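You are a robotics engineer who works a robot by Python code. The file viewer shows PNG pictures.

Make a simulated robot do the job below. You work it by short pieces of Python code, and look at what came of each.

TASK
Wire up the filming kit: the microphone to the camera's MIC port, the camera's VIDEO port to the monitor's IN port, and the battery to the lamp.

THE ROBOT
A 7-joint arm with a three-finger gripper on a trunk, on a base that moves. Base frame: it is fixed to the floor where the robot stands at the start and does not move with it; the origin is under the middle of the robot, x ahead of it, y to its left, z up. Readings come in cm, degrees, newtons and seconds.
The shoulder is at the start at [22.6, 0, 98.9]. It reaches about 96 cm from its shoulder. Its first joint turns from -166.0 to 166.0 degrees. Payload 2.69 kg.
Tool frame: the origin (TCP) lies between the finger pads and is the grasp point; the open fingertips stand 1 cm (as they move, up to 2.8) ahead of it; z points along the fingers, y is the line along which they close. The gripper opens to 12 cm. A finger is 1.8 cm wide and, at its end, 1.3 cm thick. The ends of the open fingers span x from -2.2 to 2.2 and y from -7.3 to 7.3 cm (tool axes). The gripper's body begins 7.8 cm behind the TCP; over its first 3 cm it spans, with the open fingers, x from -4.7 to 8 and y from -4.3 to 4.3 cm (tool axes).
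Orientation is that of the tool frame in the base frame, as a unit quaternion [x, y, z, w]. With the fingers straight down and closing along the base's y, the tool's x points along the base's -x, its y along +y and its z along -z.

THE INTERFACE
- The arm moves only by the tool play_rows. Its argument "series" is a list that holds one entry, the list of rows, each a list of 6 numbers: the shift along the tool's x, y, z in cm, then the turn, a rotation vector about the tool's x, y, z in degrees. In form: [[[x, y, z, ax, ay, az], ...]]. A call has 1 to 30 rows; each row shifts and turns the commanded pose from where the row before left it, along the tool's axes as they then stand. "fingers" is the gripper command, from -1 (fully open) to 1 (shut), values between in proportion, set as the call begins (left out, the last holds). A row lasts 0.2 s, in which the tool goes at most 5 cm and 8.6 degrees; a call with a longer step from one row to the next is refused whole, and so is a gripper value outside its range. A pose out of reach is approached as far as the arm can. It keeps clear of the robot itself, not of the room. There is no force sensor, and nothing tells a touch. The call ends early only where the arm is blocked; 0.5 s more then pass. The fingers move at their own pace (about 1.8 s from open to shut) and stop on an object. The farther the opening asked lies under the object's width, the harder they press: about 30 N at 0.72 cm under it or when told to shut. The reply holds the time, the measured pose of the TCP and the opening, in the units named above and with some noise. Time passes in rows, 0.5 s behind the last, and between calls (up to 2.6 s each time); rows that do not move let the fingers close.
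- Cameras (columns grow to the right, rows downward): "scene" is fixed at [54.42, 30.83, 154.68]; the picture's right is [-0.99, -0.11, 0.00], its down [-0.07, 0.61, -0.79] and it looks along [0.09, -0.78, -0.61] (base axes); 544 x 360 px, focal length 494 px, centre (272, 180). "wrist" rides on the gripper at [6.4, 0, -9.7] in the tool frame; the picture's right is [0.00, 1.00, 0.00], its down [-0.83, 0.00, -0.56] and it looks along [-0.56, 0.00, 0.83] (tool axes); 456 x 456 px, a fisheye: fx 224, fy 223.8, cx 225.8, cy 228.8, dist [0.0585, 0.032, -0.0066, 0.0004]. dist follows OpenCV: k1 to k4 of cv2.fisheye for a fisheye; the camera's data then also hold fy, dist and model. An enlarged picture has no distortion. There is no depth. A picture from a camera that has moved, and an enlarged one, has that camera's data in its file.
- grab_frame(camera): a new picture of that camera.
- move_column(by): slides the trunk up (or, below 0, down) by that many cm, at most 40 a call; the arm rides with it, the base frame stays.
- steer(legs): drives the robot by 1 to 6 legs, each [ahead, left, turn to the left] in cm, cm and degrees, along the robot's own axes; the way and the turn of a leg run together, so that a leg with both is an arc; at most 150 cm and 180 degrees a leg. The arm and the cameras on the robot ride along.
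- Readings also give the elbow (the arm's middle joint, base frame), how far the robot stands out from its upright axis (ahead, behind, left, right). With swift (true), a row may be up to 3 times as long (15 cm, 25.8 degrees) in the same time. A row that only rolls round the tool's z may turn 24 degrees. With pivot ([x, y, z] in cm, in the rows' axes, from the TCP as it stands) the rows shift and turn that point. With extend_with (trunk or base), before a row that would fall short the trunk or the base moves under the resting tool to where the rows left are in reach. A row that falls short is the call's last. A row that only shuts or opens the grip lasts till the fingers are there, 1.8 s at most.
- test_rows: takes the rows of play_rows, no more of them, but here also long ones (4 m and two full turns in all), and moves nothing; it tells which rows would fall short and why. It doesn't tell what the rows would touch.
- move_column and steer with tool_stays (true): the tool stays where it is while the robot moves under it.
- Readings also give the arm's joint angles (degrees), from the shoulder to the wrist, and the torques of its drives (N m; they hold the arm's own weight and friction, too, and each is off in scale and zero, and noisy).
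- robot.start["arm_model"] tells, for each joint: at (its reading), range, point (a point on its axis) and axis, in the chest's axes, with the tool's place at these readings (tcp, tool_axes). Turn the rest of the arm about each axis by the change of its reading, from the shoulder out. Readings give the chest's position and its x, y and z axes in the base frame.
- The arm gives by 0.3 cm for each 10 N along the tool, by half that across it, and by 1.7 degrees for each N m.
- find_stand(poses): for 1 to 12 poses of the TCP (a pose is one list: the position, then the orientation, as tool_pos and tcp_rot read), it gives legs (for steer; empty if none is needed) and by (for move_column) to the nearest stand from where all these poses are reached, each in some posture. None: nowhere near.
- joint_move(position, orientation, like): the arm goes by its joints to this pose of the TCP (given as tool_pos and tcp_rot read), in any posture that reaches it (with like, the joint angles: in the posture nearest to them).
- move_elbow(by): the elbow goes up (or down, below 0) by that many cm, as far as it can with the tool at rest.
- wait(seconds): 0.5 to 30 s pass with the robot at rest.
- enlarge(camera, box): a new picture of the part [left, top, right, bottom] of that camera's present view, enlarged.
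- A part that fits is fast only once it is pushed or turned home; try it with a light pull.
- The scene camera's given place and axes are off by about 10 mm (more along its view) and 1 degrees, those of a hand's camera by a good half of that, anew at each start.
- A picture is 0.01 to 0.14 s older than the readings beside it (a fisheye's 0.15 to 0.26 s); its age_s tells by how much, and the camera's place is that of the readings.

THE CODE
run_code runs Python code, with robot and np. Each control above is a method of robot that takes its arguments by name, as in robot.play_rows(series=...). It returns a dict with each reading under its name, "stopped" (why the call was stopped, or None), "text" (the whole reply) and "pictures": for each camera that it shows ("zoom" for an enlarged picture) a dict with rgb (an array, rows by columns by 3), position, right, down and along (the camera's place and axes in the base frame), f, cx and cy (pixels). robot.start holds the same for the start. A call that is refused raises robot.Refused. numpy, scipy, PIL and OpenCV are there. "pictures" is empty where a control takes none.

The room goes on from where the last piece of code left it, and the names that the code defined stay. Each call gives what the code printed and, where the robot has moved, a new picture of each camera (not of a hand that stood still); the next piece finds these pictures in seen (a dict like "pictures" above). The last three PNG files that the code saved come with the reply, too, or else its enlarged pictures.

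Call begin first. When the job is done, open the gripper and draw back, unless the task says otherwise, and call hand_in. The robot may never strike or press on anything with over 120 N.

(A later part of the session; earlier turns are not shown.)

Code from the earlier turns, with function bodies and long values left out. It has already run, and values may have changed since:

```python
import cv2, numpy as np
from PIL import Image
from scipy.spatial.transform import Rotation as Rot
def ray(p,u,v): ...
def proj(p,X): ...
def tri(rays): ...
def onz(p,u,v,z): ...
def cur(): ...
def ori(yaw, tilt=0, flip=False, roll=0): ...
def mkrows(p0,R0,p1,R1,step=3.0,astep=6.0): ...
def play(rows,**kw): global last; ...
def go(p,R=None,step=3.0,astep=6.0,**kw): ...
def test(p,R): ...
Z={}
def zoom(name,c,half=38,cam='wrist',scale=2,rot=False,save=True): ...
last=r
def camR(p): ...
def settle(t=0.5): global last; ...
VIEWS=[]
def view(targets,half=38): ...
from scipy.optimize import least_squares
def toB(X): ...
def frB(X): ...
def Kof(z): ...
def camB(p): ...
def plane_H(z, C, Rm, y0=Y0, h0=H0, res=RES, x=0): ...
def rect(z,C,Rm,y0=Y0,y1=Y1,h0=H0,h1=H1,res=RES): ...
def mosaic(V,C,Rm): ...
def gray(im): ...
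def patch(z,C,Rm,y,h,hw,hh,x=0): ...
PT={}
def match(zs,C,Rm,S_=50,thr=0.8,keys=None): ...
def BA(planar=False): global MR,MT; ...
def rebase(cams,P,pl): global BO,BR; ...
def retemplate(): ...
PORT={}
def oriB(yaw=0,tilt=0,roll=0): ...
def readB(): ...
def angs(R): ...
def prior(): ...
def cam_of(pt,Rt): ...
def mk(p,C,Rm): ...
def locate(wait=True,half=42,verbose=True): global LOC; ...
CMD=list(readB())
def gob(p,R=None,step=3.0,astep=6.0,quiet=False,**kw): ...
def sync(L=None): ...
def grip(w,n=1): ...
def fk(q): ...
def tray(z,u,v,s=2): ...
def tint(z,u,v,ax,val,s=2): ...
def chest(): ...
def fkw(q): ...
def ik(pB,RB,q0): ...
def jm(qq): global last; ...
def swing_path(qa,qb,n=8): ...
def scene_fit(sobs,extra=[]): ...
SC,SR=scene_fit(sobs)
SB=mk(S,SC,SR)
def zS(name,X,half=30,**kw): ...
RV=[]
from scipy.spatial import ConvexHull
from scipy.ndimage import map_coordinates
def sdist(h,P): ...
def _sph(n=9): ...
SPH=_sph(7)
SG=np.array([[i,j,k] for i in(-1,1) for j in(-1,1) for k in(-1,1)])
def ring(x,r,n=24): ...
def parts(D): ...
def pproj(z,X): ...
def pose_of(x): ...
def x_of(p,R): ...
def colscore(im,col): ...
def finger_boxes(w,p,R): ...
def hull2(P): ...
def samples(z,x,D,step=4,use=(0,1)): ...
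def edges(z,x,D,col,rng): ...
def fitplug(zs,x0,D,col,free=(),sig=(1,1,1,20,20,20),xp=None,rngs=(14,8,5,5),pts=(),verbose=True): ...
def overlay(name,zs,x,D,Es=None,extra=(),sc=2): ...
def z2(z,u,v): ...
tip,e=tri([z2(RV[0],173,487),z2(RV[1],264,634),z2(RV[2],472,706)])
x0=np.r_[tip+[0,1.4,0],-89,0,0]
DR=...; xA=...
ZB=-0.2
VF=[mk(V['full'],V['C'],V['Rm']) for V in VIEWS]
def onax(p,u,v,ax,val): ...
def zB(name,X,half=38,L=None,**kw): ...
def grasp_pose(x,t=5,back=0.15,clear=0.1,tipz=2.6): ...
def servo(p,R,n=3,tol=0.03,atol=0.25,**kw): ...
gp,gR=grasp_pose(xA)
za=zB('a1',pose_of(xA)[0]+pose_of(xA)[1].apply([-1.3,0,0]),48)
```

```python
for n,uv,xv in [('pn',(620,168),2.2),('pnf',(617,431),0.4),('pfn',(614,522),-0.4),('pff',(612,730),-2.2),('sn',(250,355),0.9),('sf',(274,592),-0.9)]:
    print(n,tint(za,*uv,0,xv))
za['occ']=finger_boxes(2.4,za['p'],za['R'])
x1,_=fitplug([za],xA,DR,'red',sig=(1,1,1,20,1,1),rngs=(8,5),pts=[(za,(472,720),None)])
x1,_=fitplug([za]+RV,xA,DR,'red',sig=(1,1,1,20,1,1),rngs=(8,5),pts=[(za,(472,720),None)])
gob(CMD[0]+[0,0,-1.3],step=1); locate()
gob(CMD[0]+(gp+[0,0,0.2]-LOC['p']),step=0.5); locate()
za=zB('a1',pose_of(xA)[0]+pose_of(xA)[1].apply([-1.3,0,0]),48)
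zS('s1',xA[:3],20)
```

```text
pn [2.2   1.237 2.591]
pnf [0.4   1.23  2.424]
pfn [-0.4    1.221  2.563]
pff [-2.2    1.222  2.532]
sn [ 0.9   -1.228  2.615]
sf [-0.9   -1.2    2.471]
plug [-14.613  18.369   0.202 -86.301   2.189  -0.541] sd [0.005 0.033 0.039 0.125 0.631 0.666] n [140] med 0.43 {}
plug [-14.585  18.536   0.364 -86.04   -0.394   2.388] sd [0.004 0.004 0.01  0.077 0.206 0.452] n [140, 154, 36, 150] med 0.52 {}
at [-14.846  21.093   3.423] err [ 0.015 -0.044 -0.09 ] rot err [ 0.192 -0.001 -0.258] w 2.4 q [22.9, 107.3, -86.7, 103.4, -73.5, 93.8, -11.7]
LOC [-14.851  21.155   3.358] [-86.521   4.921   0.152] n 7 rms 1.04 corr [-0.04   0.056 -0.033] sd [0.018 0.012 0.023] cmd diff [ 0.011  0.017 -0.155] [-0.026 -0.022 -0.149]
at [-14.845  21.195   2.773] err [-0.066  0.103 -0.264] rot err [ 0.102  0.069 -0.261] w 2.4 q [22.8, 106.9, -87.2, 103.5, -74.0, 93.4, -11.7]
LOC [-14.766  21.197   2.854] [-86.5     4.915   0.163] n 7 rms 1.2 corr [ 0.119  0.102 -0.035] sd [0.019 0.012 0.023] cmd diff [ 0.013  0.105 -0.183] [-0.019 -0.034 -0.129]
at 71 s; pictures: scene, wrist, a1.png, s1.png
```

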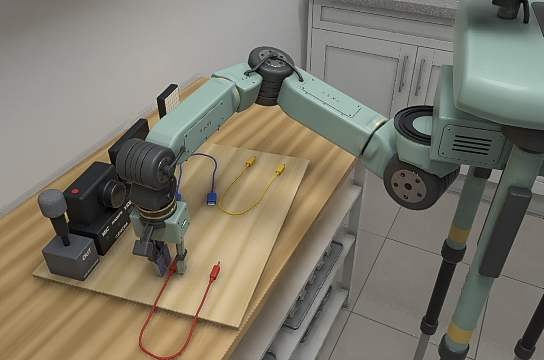

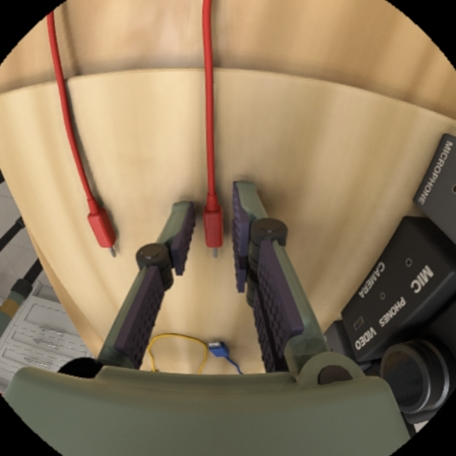

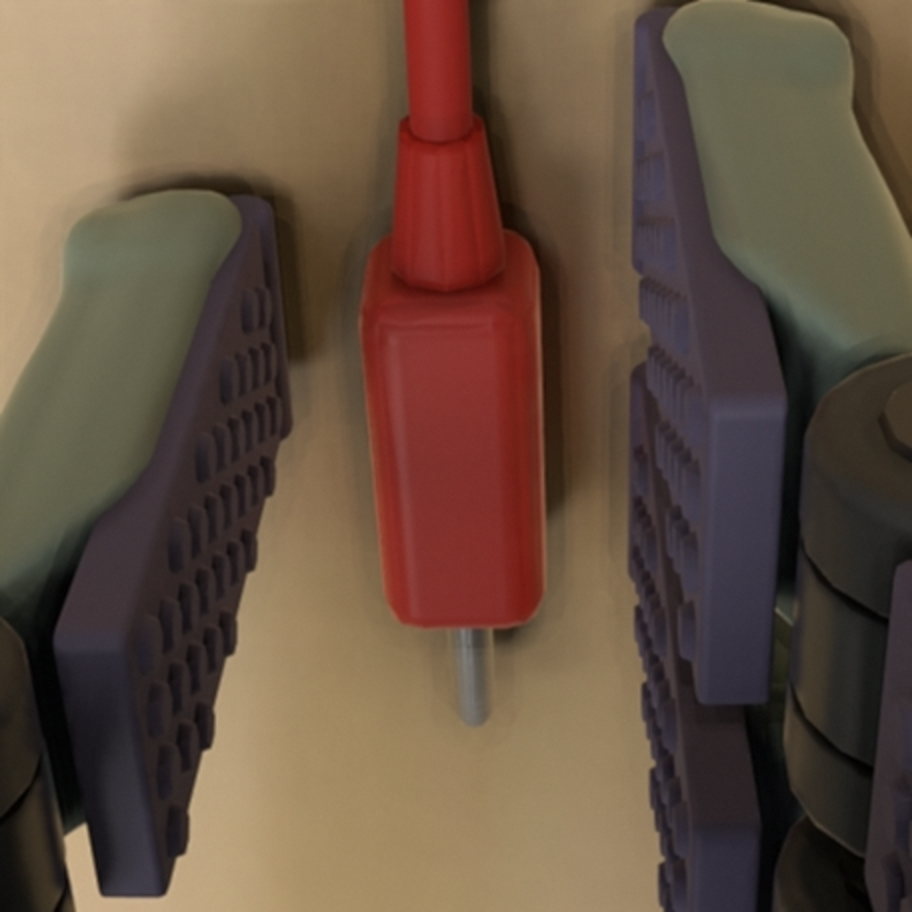

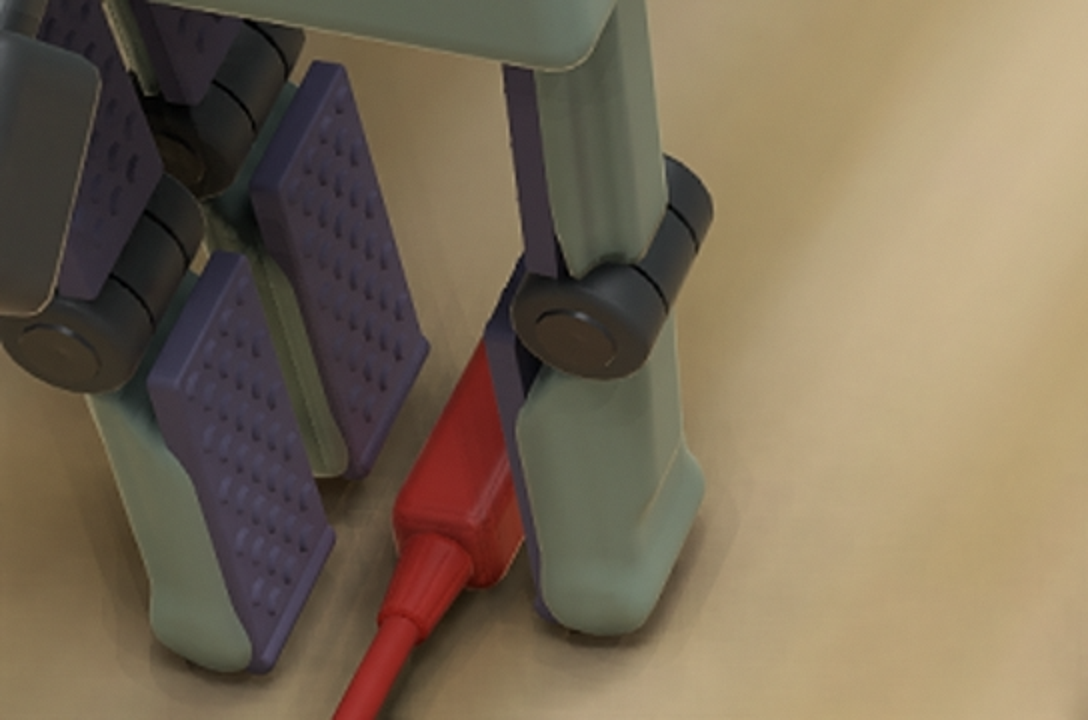

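```python
def in_tool(x,L=None):
    L=L or LOC; p,R=pose_of(x); 
    # plug pose in a hand frame whose x is forward (-tool x), y is tool y, z is up (-tool z)
    F=L['R']*Rot.from_quat([0,1,0,0]); return x_of(F.inv().apply(p-L['p']),F.inv()*R)
def from_tool(h,p=None,R=None):
    p=LOC['p'] if p is None else p; R=LOC['R'] if R is None else R
    F=R*Rot.from_quat([0,1,0,0]); a,b=pose_of(h); return x_of(p+F.apply(a),F*b)
za['occ']=finger_boxes(2.4,za['p'],za['R'])
xA[2]=0.39;xA[4:]=0
x1,_=fitplug([za],xA,DR,'red',sig=(1,1,0.005,20,0.1,0.1),rngs=(8,5),pts=[(za,(474,719),None)])
print(in_tool(x1))
gp,gR=grasp_pose(x1,tipz=2.53,clear=0.12); print(gp)
gob(CMD[0]+(gp-LOC['p']),step=0.5); locate()
za=zB('a1',pose_of(xA)[0]+pose_of(xA)[1].apply([-1.3,0,0]),48,save=False);za['occ']=finger_boxes(2.4,za['p'],za['R'])
x1,_=fitplug([za],x1,DR,'red',sig=(1,1,0.005,20,0.1,0.1),rngs=(8,5))
h0=in_tool(x1);print(h0)
```

```text
plug [-14.617  18.468   0.292 -86.31    0.023  -0.018] sd [0.004 0.023 0.026 0.091 0.108 0.103] n [148] med 0.59 {}
[ 2.503 -0.025 -2.787  0.191 -4.892 -0.165]
[-14.781  21.025   2.632]
at [-14.92   20.998   2.713] err [-0.125  0.078 -0.102] rot err [ 0.122 -0.092 -0.254] w 2.4 q [23.2, 106.8, -87.2, 104.0, -74.2, 93.1, -11.6]
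LOC [-14.818  21.032   2.72 ] [-86.427   4.636   0.304] n 6 rms 1.02 corr [ 0.105  0.038 -0.005] sd [0.019 0.015 0.024] cmd diff [-0.023  0.112 -0.095] [ 0.268 -0.156 -0.055]
plug [-14.604  18.456   0.293 -86.279   0.032  -0.009] sd [0.004 0.006 0.005 0.09  0.1   0.099] n [150] med 0.46 {}
[ 2.379  0.04  -2.629  0.149 -4.605 -0.3  ]
at 72 s; pictures: scene, wrist, 272_zoom.png, 273_zoom.png, 274_zoom.png
```

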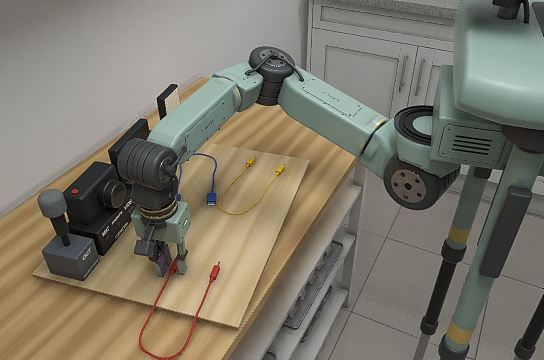

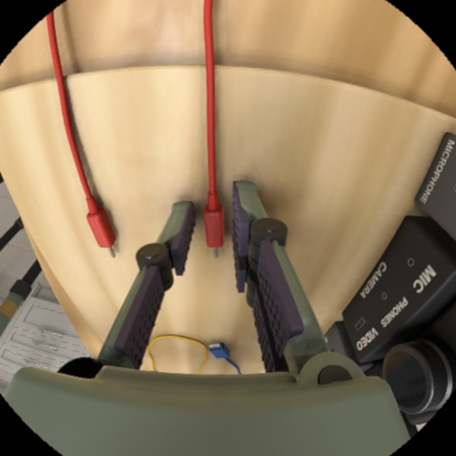

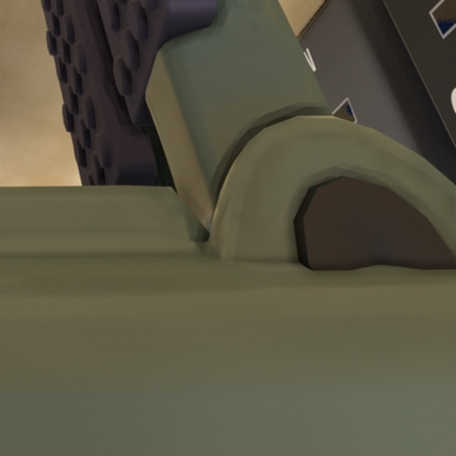

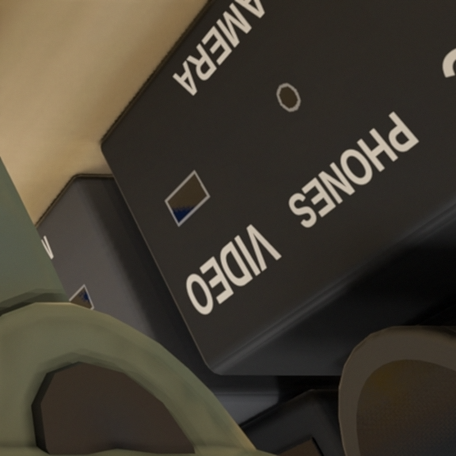

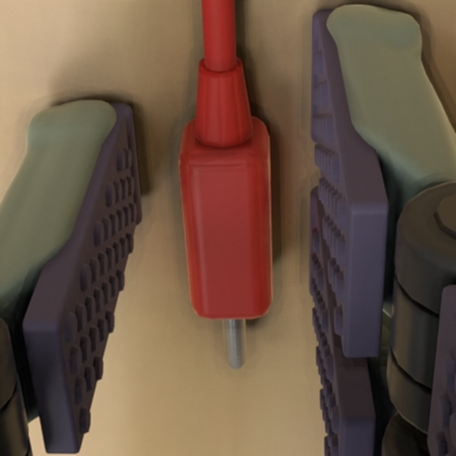

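```python
DR.update(L=2.962,W=1.154,H=1.189,r=0.274,Lp=1.416)
def rob(r,c=1.0): return np.sign(r)*c*np.sqrt(np.log1p((r/c)**2))
def fitplug(zs,x0,D,col,free=(),sig=(1,1,1,20,20,20),xp=None,rngs=(14,8,5,5),pts=(),verbose=True):
    x=np.array(x0,float); D=dict(D); xp=np.array(x0 if xp is None else xp,float); D0=dict(D)
    for rng in rngs:
        Es=[edges(z,x,D,col,rng) for z in zs]
        G=[[np.array([e[1] for e in E if e[0]==i]).reshape(-1,2) for i in(0,1)] for E in Es]
        def res(v):
            Dv=dict(D); Dv.update(zip(free,v[6:])); p,R=pose_of(v[:6]); PP=[p+R.apply(P) for P in parts(Dv)[:2]]; r=[]
            for z,g in zip(zs,G):
                for i in(0,1):
                    if len(g[i]): r.append(rob(sdist(hull2(pproj(z,PP[i])),g[i]),rng/5))
            for z,uv,X in pts:
                X=np.array([Dv['Lp']-0.05,0,0]) if X is None else np.array(X)
                r.append((pproj(z,p+R.apply(X))-((np.array(uv)+0.5)/2-0.5))/0.7)
            return np.concatenate(r+[(v[:6]-xp)/sig,(v[6:]-np.array([D0[k] for k in free]))/0.2])
        s=least_squares(res,np.r_[x,[D[k] for k in free]],x_scale='jac',max_nfev=25)
        x=s.x[:6]; D.update(zip(free,map(float,s.x[6:])))
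    sd=np.sqrt(np.diag(np.linalg.pinv(s.jac.T@s.jac)))
    if verbose: print('plug',x,'sd',sd[:6],'n',[len(E) for E in Es],'med',round(float(np.median(np.abs(s.fun))),2),{k:round(D[k],3) for k in free})
    fitplug.E=Es
    return x,D
gob(CMD[0]+[0.02,0.0,-0.15],step=0.5); locate()
za=zB('a0',pose_of(xA)[0]+pose_of(xA)[1].apply([-1.3,0,0]),48,save=False);za['occ']=finger_boxes(2.4,za['p'],za['R'])
x1,_=fitplug([za],xA,DR,'red',rngs=(8,5))
x1,_=fitplug([za],xA,DR,'red',sig=(1,1,0.005,20,0.1,0.1),rngs=(8,5))
h0=in_tool(x1);print(h0)
grip(0.45); locate()
zb=zB('a1',pose_of(xA)[0]+pose_of(xA)[1].apply([-1.3,0,0]),48)
zS('s1',xA[:3],20)
```

```text
at [-14.918  20.988   2.703] err [-0.143  0.068  0.038] rot err [ 0.373 -0.142 -0.251] w 2.4 q [23.3, 106.8, -87.1, 104.0, -74.2, 93.0, -11.7]
LOC [-14.827  21.033   2.72 ] [-86.378   4.597   0.328] n 7 rms 1.1 corr [ 0.096  0.046 -0.001] sd [0.018 0.011 0.023] cmd diff [-0.052  0.114  0.055] [ 0.309 -0.178 -0.005]
plug [-14.621  18.616   0.454 -86.432  -1.263   0.206] sd [0.003 0.036 0.031 0.093 0.849 0.574] n [148] med 0.34 {}
plug [-14.621  18.546   0.392 -86.341  -0.005   0.027] sd [0.003 0.006 0.005 0.069 0.098 0.097] n [150] med 0.42 {}
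[ 2.301  0.035 -2.521  0.037 -4.602 -0.298]
grip 0.45 -> 1.18
LOC [-14.714  20.932   2.657] [-86.507   5.032   0.165] n 6 rms 1.15 corr [ 0.06   0.087 -0.047] sd [0.018 0.015 0.024] cmd diff [ 0.061  0.012 -0.008] [-0.136 -0.042 -0.136]
at 74 s; pictures: scene, wrist, a1.png, s1.png
```

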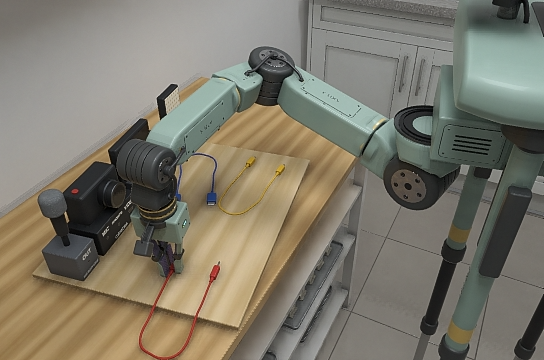

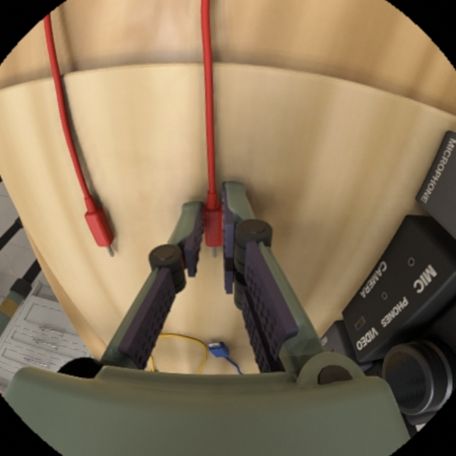

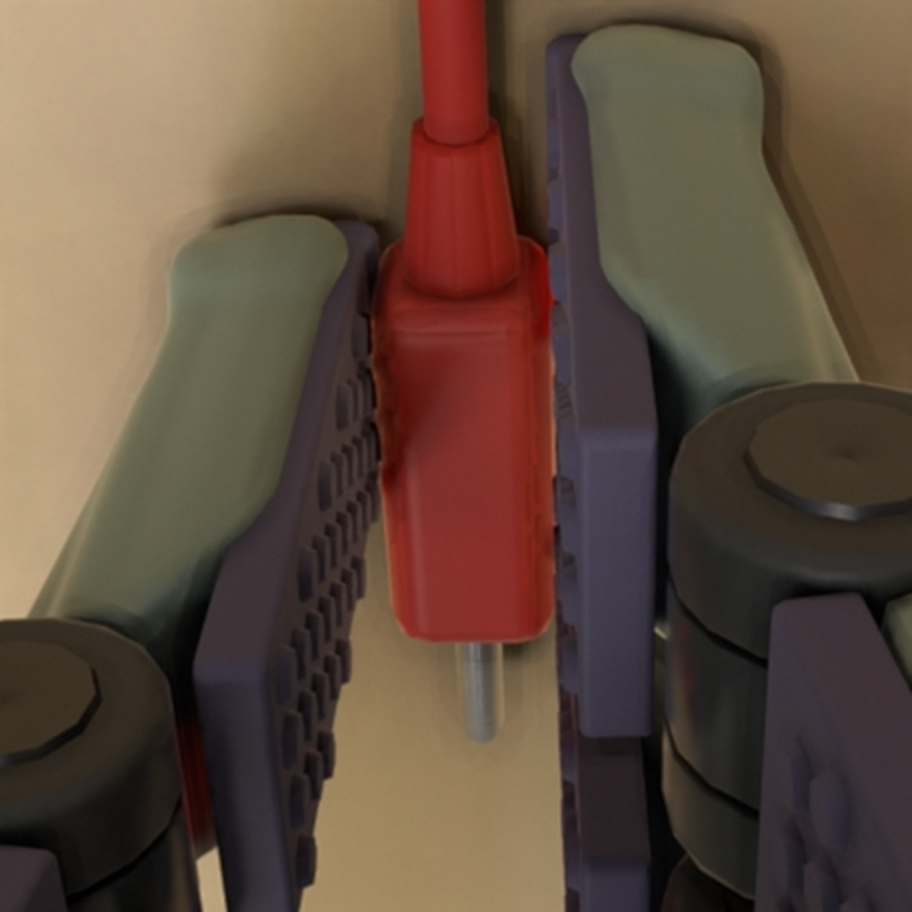

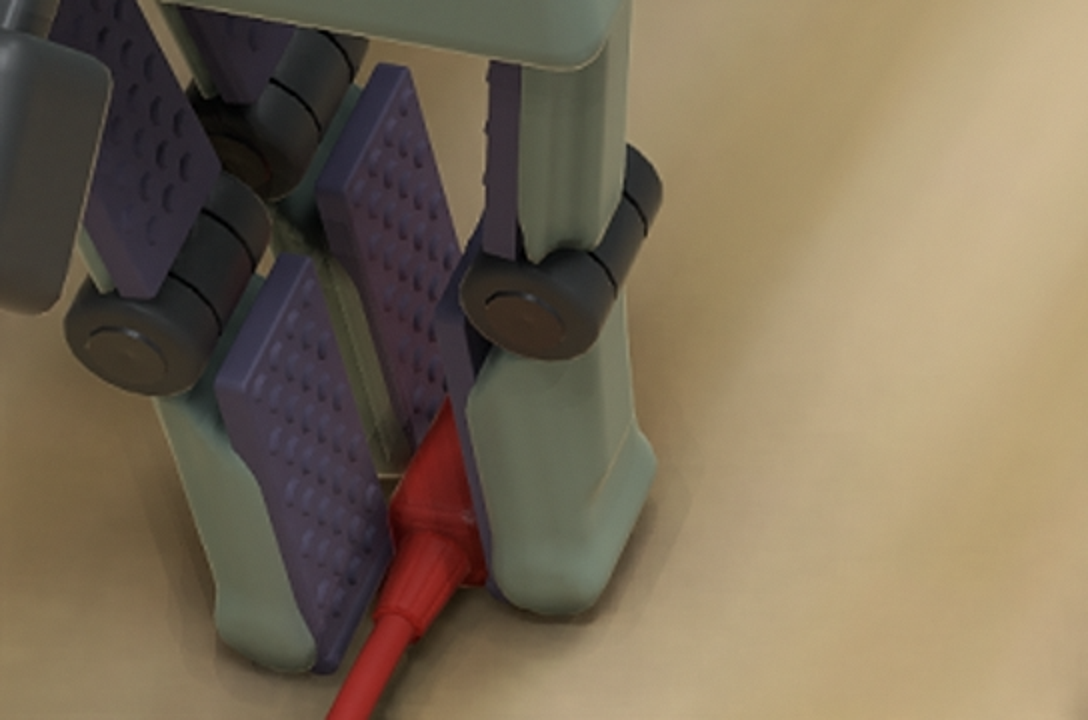

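```python
zb['occ']=[]
x2,_=fitplug([zb],x1,DR,'red',rngs=(8,5),sig=(1,1,1,20,20,0.5))
print(in_tool(x2))
x2,_=fitplug([zb],x1,DR,'red',sig=(1,1,0.005,20,0.1,0.1),rngs=(8,5))
print(in_tool(x2))
overlay('o1',[zb],x2,DR,fitplug.E)
```

```text
plug [-14.567  18.591   0.461 -86.849  -0.895   0.195] sd [0.003 0.033 0.029 0.083 0.727 0.387] n [152] med 0.39 {}
[ 2.144 -0.003 -2.394 -0.346 -5.926  0.   ]
plug [-14.566  18.52    0.394 -86.765  -0.003   0.074] sd [0.003 0.006 0.005 0.071 0.099 0.097] n [149] med 0.44 {}
[ 2.209 -0.006 -2.467 -0.259 -5.034 -0.113]
at 74 s; pictures: o1.png
```

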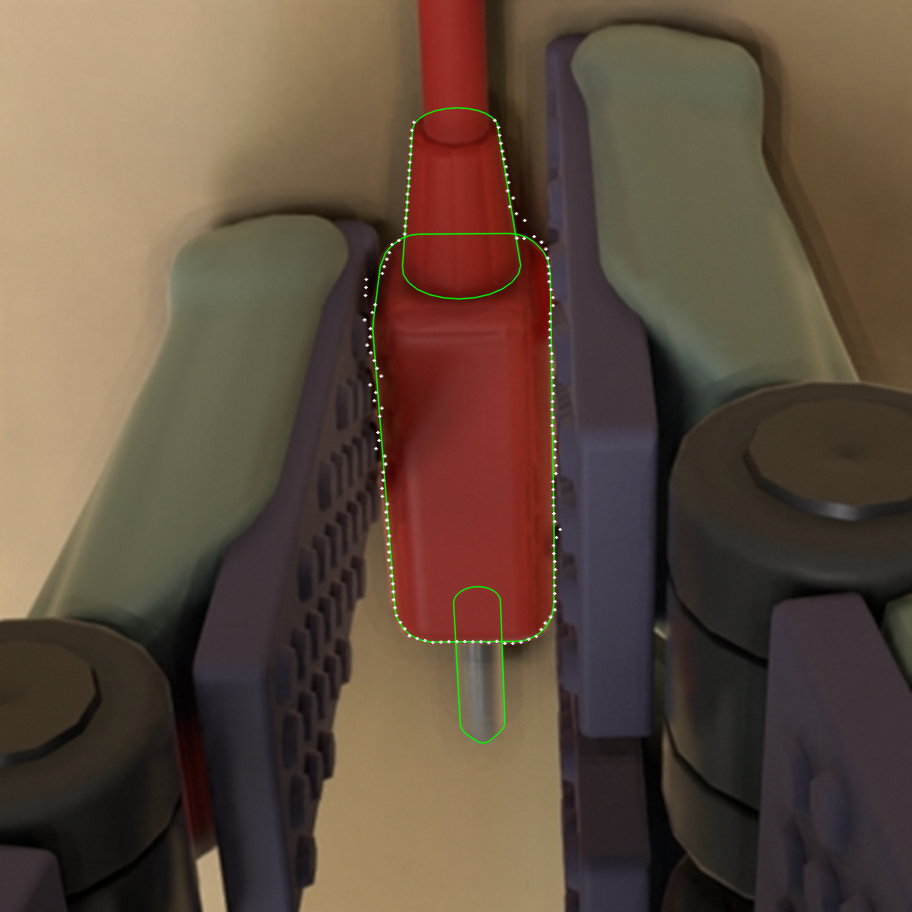

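```python
def fwd(yaw): return np.array([np.cos(np.radians(yaw)),np.sin(np.radians(yaw)),0])
def look(name,x,D,col,half=48,sig=(1,1,1,20,20,1),rngs=(12,8,5),save=True,pr=True):
    p,R=pose_of(x); z=zB(name,p+R.apply([-1.3,0,0]),half,save=False)
    x2,_=fitplug([z],x,D,col,sig=sig,rngs=rngs,verbose=pr)
    if save: overlay(name,[z],x2,D,fitplug.E)
    h=in_tool(x2)
    if pr: print('  in hand',h)
    return x2,h
FLAT=(1,1,0.005,20,0.1,0.1)
grip(1.7)
gob(CMD[0]-0.19*fwd(-86.5)+[0,0,0.15],step=0.5)
gob(CMD[0]+[0,0,-0.15],step=0.5); locate()
x2[2]=0.39;x2[4:]=0
x3,h=look('o1',x2,DR,'red',sig=FLAT,save=False)
grip(0.45); locate()
x3,hA=look('o1',x3,DR,'red',sig=FLAT)
```

```text
grip 1.7 -> 1.75
at [-14.864  21.131   2.653] err [-0.077  0.021 -0.162] rot err [-0.129 -0.042 -0.257] w 1.75 q [22.8, 106.9, -87.4, 103.7, -74.1, 93.4, -11.5]
at [-14.822  21.128   2.723] err [-0.036  0.019  0.058] rot err [-0.129 -0.042 -0.257] w 1.75 q [22.7, 106.9, -87.4, 103.5, -74.2, 93.3, -11.6]
LOC [-14.727  21.166   2.679] [-86.517   4.958   0.316] n 7 rms 1.47 corr [0.071 0.047 0.039] sd [0.02  0.013 0.024] cmd diff [0.059 0.057 0.014] [-0.053 -0.189 -0.146]
plug [-14.592  18.546   0.391 -86.776  -0.013   0.038] sd [0.003 0.006 0.005 0.07  0.098 0.098] n [150] med 0.44 {}
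  in hand [ 2.416 -0.036 -2.506 -0.26  -4.969 -0.301]
grip 0.45 -> 1.25
LOC [-14.685  21.147   2.638] [-86.523   4.879   0.45 ] n 6 rms 1.29 corr [0.076 0.02  0.038] sd [0.019 0.016 0.024] cmd diff [ 0.101  0.037 -0.027] [ 0.035 -0.317 -0.151]
plug [-14.505  18.518   0.394 -86.52    0.013   0.061] sd [0.003 0.006 0.005 0.073 0.098 0.097] n [149] med 0.44 {}
  in hand [ 2.435  0.003 -2.46   0.003 -4.866 -0.388]
at 78 s; pictures: scene, wrist, o1.png
```

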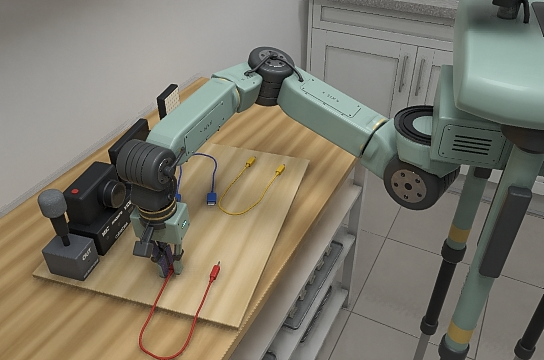

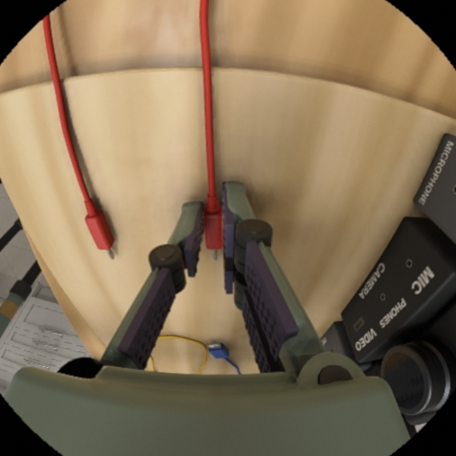

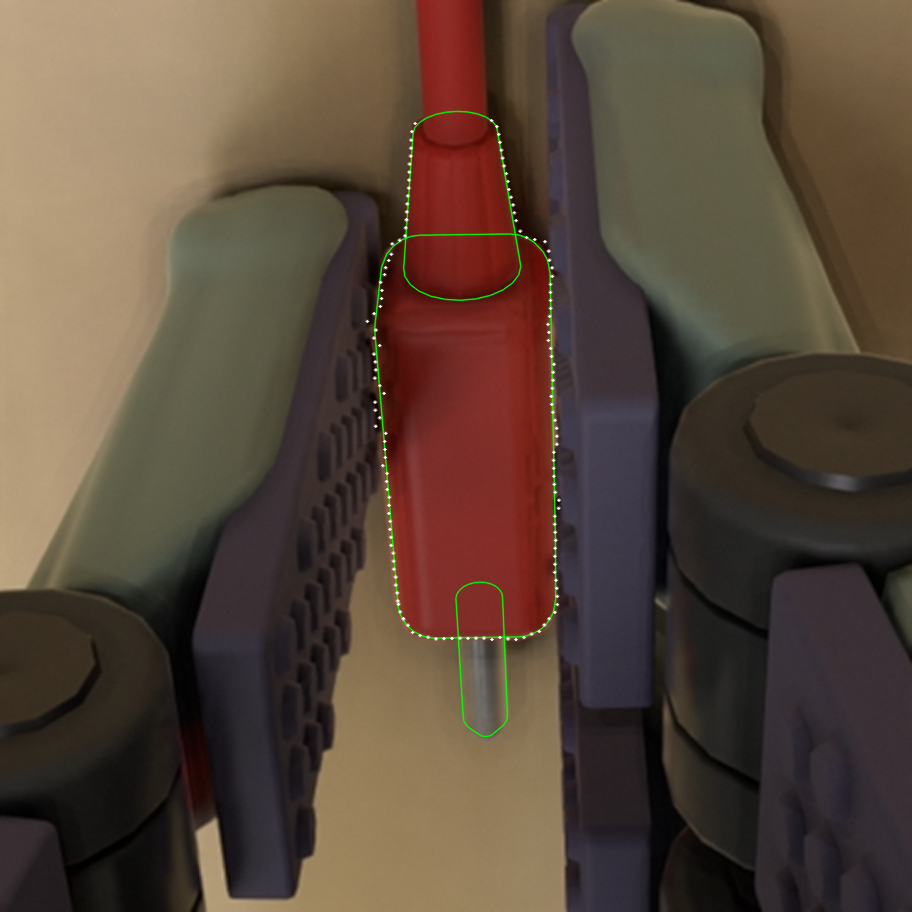

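```python
def tool_for(h,xp):
    a,b=pose_of(h); p,R=pose_of(xp); F=R*b.inv(); return p-F.apply(a),F*Rot.from_quat([0,1,0,0]).inv()
gob(CMD[0]+[0,0,4],step=1.0)
tp,tR=tool_for(hA,np.r_[PORT['micP']+[-6,0,0],0,0,0])
gob(tp+[-2,0,1],tR,step=1.5,astep=5)
tp,tR=tool_for(hA,np.r_[PORT['micP']+[-2.6,0,0],0,0,0])
gob(tp,tR,step=1.5); locate()
x4,h=look('o1',from_tool(hA),DR,'red')
zs=zS('s1',x4[:3]+[-1,0,0],20)
overlay('s1',[zs],x4,DR)
```

```text
at [-14.695  21.102   6.583] err [ 0.091 -0.008 -0.082] rot err [-0.038 -0.112 -0.254] w 1.25 q [22.8, 109.5, -84.2, 101.5, -71.0, 96.3, -12.7]
at [-10.635  25.635   5.953] err [-0.     0.055 -0.087] rot err [-0.362 -0.084 -0.427] w 1.2 q [17.0, 102.7, -81.2, 94.4, -81.4, 96.7, -100.1]
at [-5.232 25.549  5.143] err [ 0.002 -0.032  0.103] rot err [-0.492  0.134 -0.546] w 1.2 q [14.2, 101.6, -83.5, 83.7, -83.7, 96.1, -108.3]
LOC [-5.182 25.522  5.01 ] [-0.397  5.027  0.079] n 8 rms 0.9 corr [-0.012  0.016 -0.077] sd [0.009 0.004 0.01 ] cmd diff [ 0.053 -0.059 -0.03 ] [-0.311 -0.16  -0.394]
plug [-2.453 25.488  2.708 -0.662  2.164  0.101] sd [0.035 0.004 0.029 0.098 0.893 0.525] n [150] med 0.46 {}
  in hand [ 2.517 -0.019 -2.532 -0.263 -2.862 -0.001]
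at 85 s; pictures: scene, wrist, o1.png, s1.png
```

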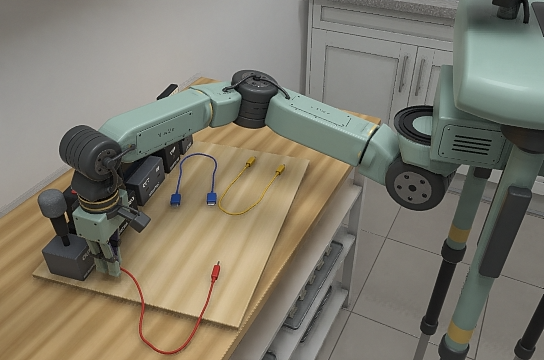

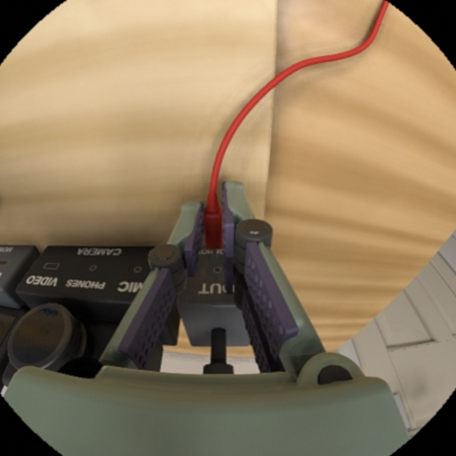

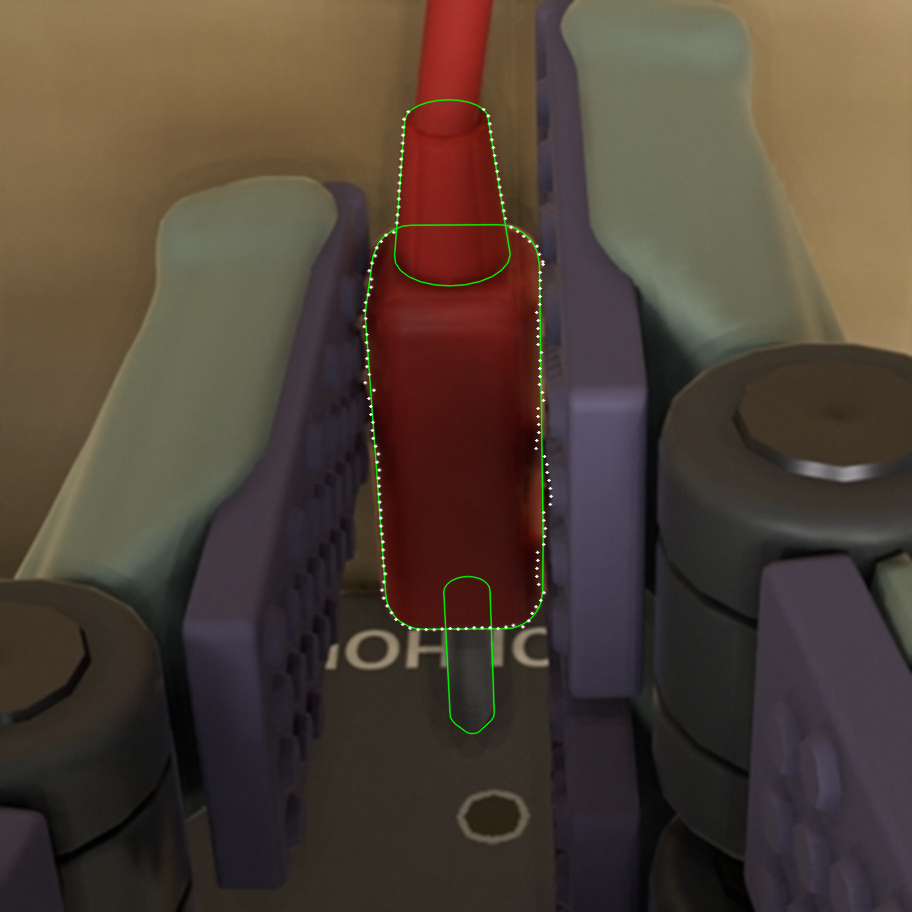

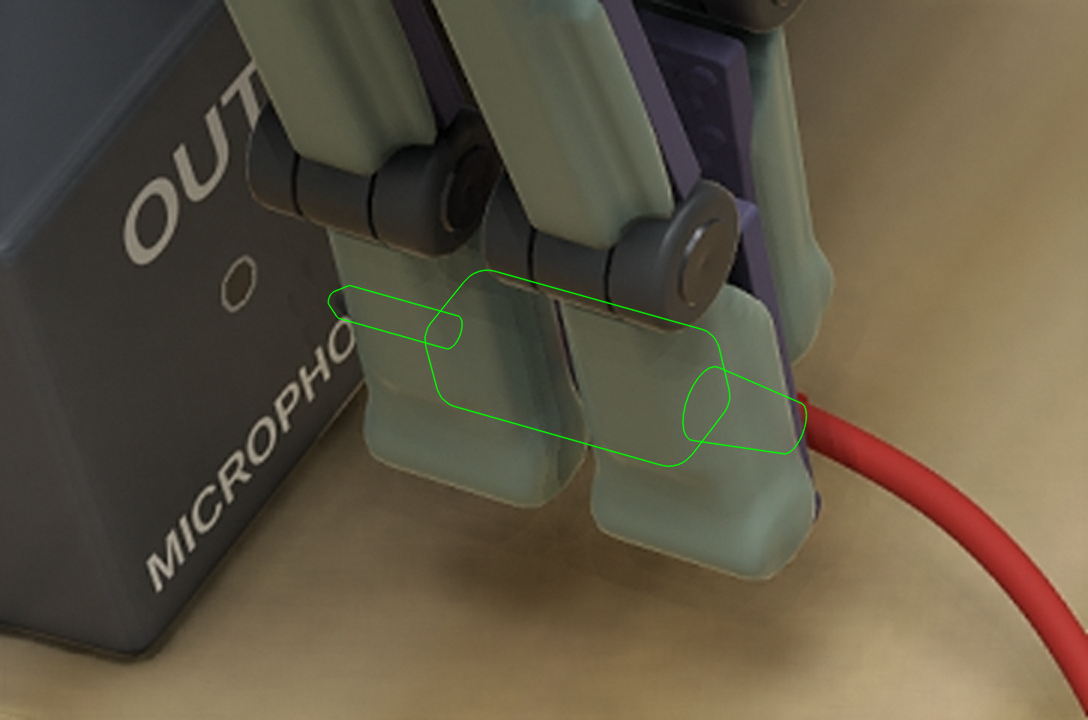

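```python
xg=from_tool(hA); print(xg)
def gam(z,g=0.55):
    q=dict(z); q['rgb']=(255*(z['rgb']/255.)**g).astype(np.uint8); return q
overlay('o1',[gam(Z['o1'])],xg,DR)
zs=zS('s1',xg[:3]+[-1,0,0],20,save=False)
print(zs['f'])
overlay('s1',[gam(zs)],xg,DR)
# refresh the scene calibration with everything visible now
szs=[zS('tmp',PT[k],30,save=False) for k in ['micP','cmP','viP','moP','miP','baP','laP']]
so=match(szs,SC,SR,30,0.75)
for k,d in so.items():
    e=SR.T@(PT[k]-SC); e/=np.linalg.norm(e); print(k,(e-d)[:2]*100)
```

```text
[-2.541 25.51   2.772 -0.394  0.161 -0.31 ]
4450.9
micT [ 0.003 -0.   ]
micP [-0.008  0.006]
micL1 [ 0.002 -0.002]
camL2 [ 0.002 -0.001]
moT [ 0.001 -0.001]
moP [-0.001  0.   ]
miT [ 0.    -0.001]
miP [-0.008  0.002]
monL1 [0. 0.]
monL2 [-0.  0.]
baT [ 0.001 -0.002]
baP [-0.007  0.005]
baL1 [0.002 0.   ]
baL2 [0.001 0.   ]
laP [-0.001 -0.001]
laL [ 0.003 -0.001]
at 85 s; pictures: o1.png, s1.png
```

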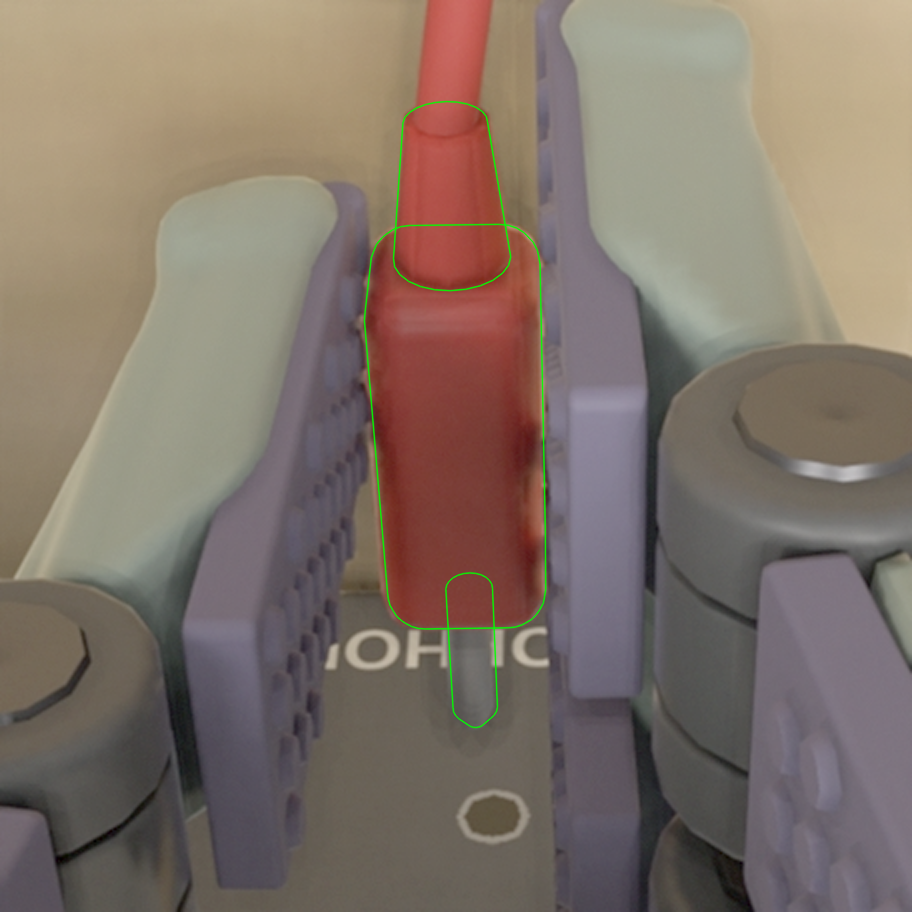

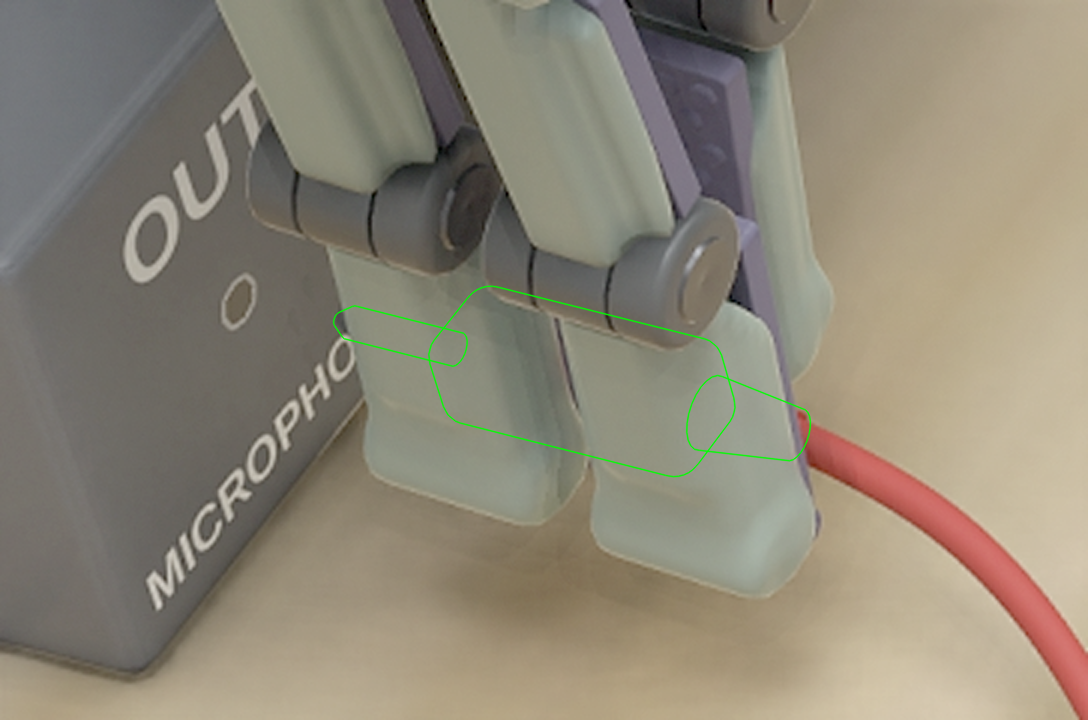

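```python
hA[1]=-0.012;hA[3]=-0.1
def advance(h,port,xf,gain=1.0,lat=True,rot=False,step=0.4,D=None):
    # bring the plug's front face to x=xf on the port's axis
    tp,tR=tool_for(h,np.r_[PORT[port]+[xf,0,0],0,0,0])
    if rot:
        dR=tR*LOC['R'].inv(); dp=tp-LOC['p']; R=dR*CMD[1]
    else:
        xg=from_tool(h); p,Rp=pose_of(xg); lead=max(0,min((D or DR)['Lp'],-xg[0]))
        tip=p+Rp.apply([lead,0,0])
        dp=np.r_[xf-xg[0],(PORT[port]-tip)[1:]*gain*lat]; R=CMD[1]
    gob(CMD[0]+dp,R,step=step,quiet=True); locate(verbose=False)
    xg=from_tool(h); p,Rp=pose_of(xg); tip=p+Rp.apply([(D or DR)['Lp'],0,0])
    print('front',p-PORT[port],'tip',tip-PORT[port],'ang',xg[3:],'cmd-loc',CMD[0]-LOC['p'],np.degrees((CMD[1]*LOC['R'].inv()).as_rotvec()),'n',len(LOC['obs']),'tq',last['joint torques'])
    return xg
advance(hA,'micP',-2.2,rot=True)
advance(hA,'micP',-1.9)
xg=advance(hA,'micP',-1.6)
z=zB('o1',xg[:3]+[0.3,0,0],30,save=False); overlay('o1',[gam(z)],xg,DR)
```

```text
front [-2.133  0.091 -0.038] tip [-0.717  0.097 -0.039] ang [ 0.244 -0.049  0.399] cmd-loc [-0.122 -0.006  0.066] [-0.088  0.11   0.151] n 8 tq [2.3, 18.11, 9.46, -0.29, -0.19, -0.06, 0.34]
front [-1.962 -0.006 -0.04 ] tip [-0.546  0.002 -0.041] ang [ 0.289 -0.053  0.389] cmd-loc [-0.06  -0.005  0.107] [-0.079  0.106  0.105] n 8 tq [2.79, 18.58, 9.72, 0.1, -0.18, -0.12, 0.35]
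front [-1.641 -0.007 -0.057] tip [-0.225  0.    -0.059] ang [ 0.277 -0.067  0.361] cmd-loc [-0.019 -0.007  0.165] [-0.051  0.092  0.118] n 8 tq [2.36, 18.24, 9.73, 0.18, -0.16, -0.09, 0.33]
at 88 s; pictures: scene, wrist, o1.png
```

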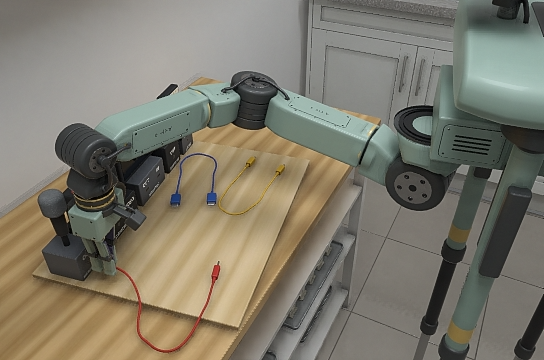

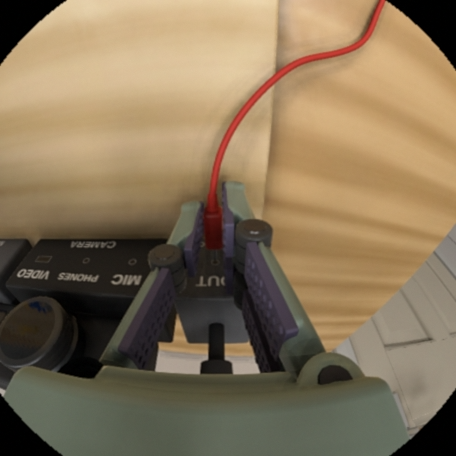

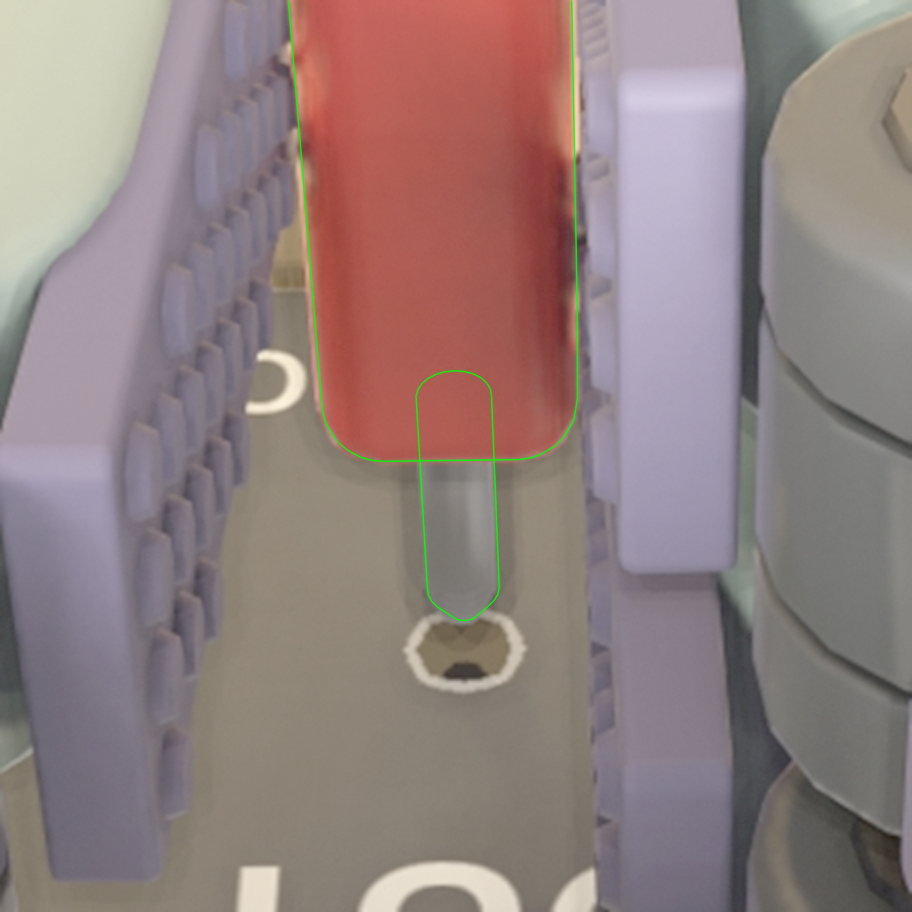

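```python
xg=advance(hA,'micP',-1.5)
xg=advance(hA,'micP',-1.25,gain=0.7)
xg=advance(hA,'micP',-0.95,gain=0.3)
z=zB('o1',xg[:3]+[0.3,0,0],30,save=False); overlay('o1',[gam(z)],xg,DR)
```

```text
front [-1.507 -0.088  0.037] tip [-0.091 -0.081  0.035] ang [ 0.257 -0.092  0.363] cmd-loc [-0.013  0.073  0.128] [-0.052  0.068  0.137] n 7 tq [2.47, 18.54, 9.68, -0.07, -0.26, -0.17, 0.26]
front [-1.221  0.01  -0.07 ] tip [ 0.195  0.017 -0.073] ang [ 0.264 -0.112  0.357] cmd-loc [-0.043  0.032  0.21 ] [-0.046  0.047  0.131] n 7 tq [2.45, 18.57, 10.17, 0.1, -0.21, -0.04, 0.29]
front [-1.016  0.01  -0.024] tip [ 0.4    0.015 -0.029] ang [ 0.22  -0.166  0.341] cmd-loc [0.022 0.025 0.184] [-0.03  -0.006  0.175] n 7 tq [2.77, 18.63, 9.68, -0.62, -0.72, -0.57, 0.28]
at 91 s; pictures: scene, wrist, o1.png
```

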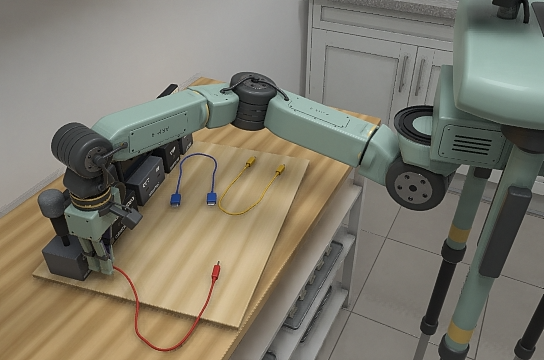

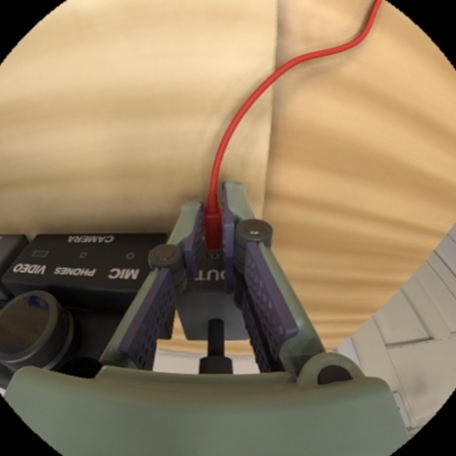

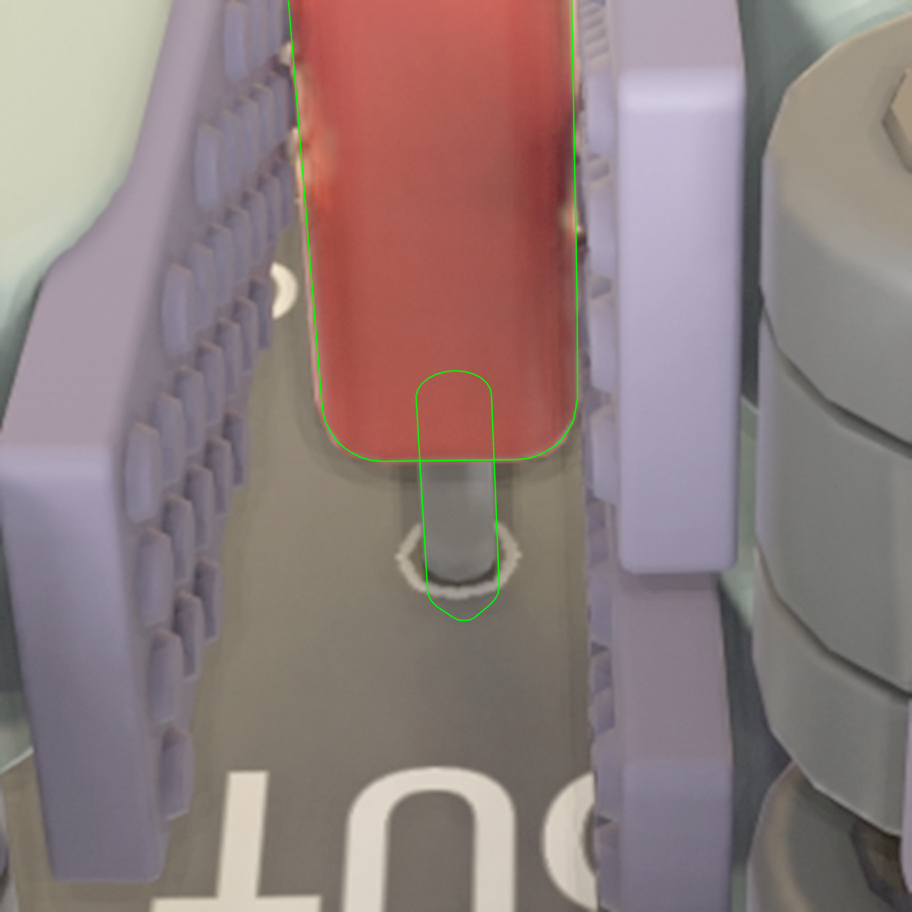

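```python
def Jp(q,off=np.array([-2.4,0,2.4])):
    def f(q):
        a,b,_=fkw(q); return toB(a+b.apply(off))
    q=np.array(q,float); return np.array([(f(q+np.eye(7)[i]*0.01)-f(q))/np.radians(0.01) for i in range(7)])/100
TQ0=np.array([2.45,18.45,9.7,0.05,-0.2,-0.1,0.31])
def force():
    J=Jp(last['joint angles']); w=1/np.array([0.4,0.4,0.4,0.3,0.06,0.06,0.06])
    return np.linalg.lstsq(J*w[:,None],(np.array(last['joint torques'])-TQ0)*w,rcond=None)[0]
print(force())
for xf in (-0.7,-0.4,-0.15,0.0):
    xg=advance(hA,'micP',xf,gain=0.3); F=force(); print('   F',F)
    if F[0]>14: break
z=zB('o1',xg[:3]+[-0.6,0,0],40,save=False); overlay('o1',[gam(z)],xg,DR)
```

```text
[ 2.65   0.926 -0.324]
front [-0.652 -0.016 -0.042] tip [ 0.764 -0.006 -0.052] ang [ 0.38  -0.381  0.395] cmd-loc [-0.035  0.056  0.2  ] [-0.083 -0.221  0.015] n 7 tq [3.74, 19.29, 9.84, -0.92, -1.24, -0.4, 0.28]
   F [ 4.003 -0.403  0.768]
front [-0.586 -0.003 -0.025] tip [ 0.83   0.006 -0.037] ang [ 0.371 -0.472  0.389] cmd-loc [0.148 0.046 0.193] [-0.076 -0.313  0.024] n 7 tq [4.39, 19.55, 9.43, -1.96, -1.81, -0.64, 0.32]
   F [ 6.542 -0.443  0.377]
front [-0.381  0.002 -0.009] tip [ 1.035  0.011 -0.033] ang [ 0.357 -1.003  0.277] cmd-loc [0.357 0.036 0.161] [ 0.04  -0.843  0.037] n 7 tq [5.77, 20.87, 10.12, -3.3, -3.55, -1.79, 0.26]
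   F [14.245  0.962  1.458]
at 94 s; pictures: scene, wrist, o1.png
```

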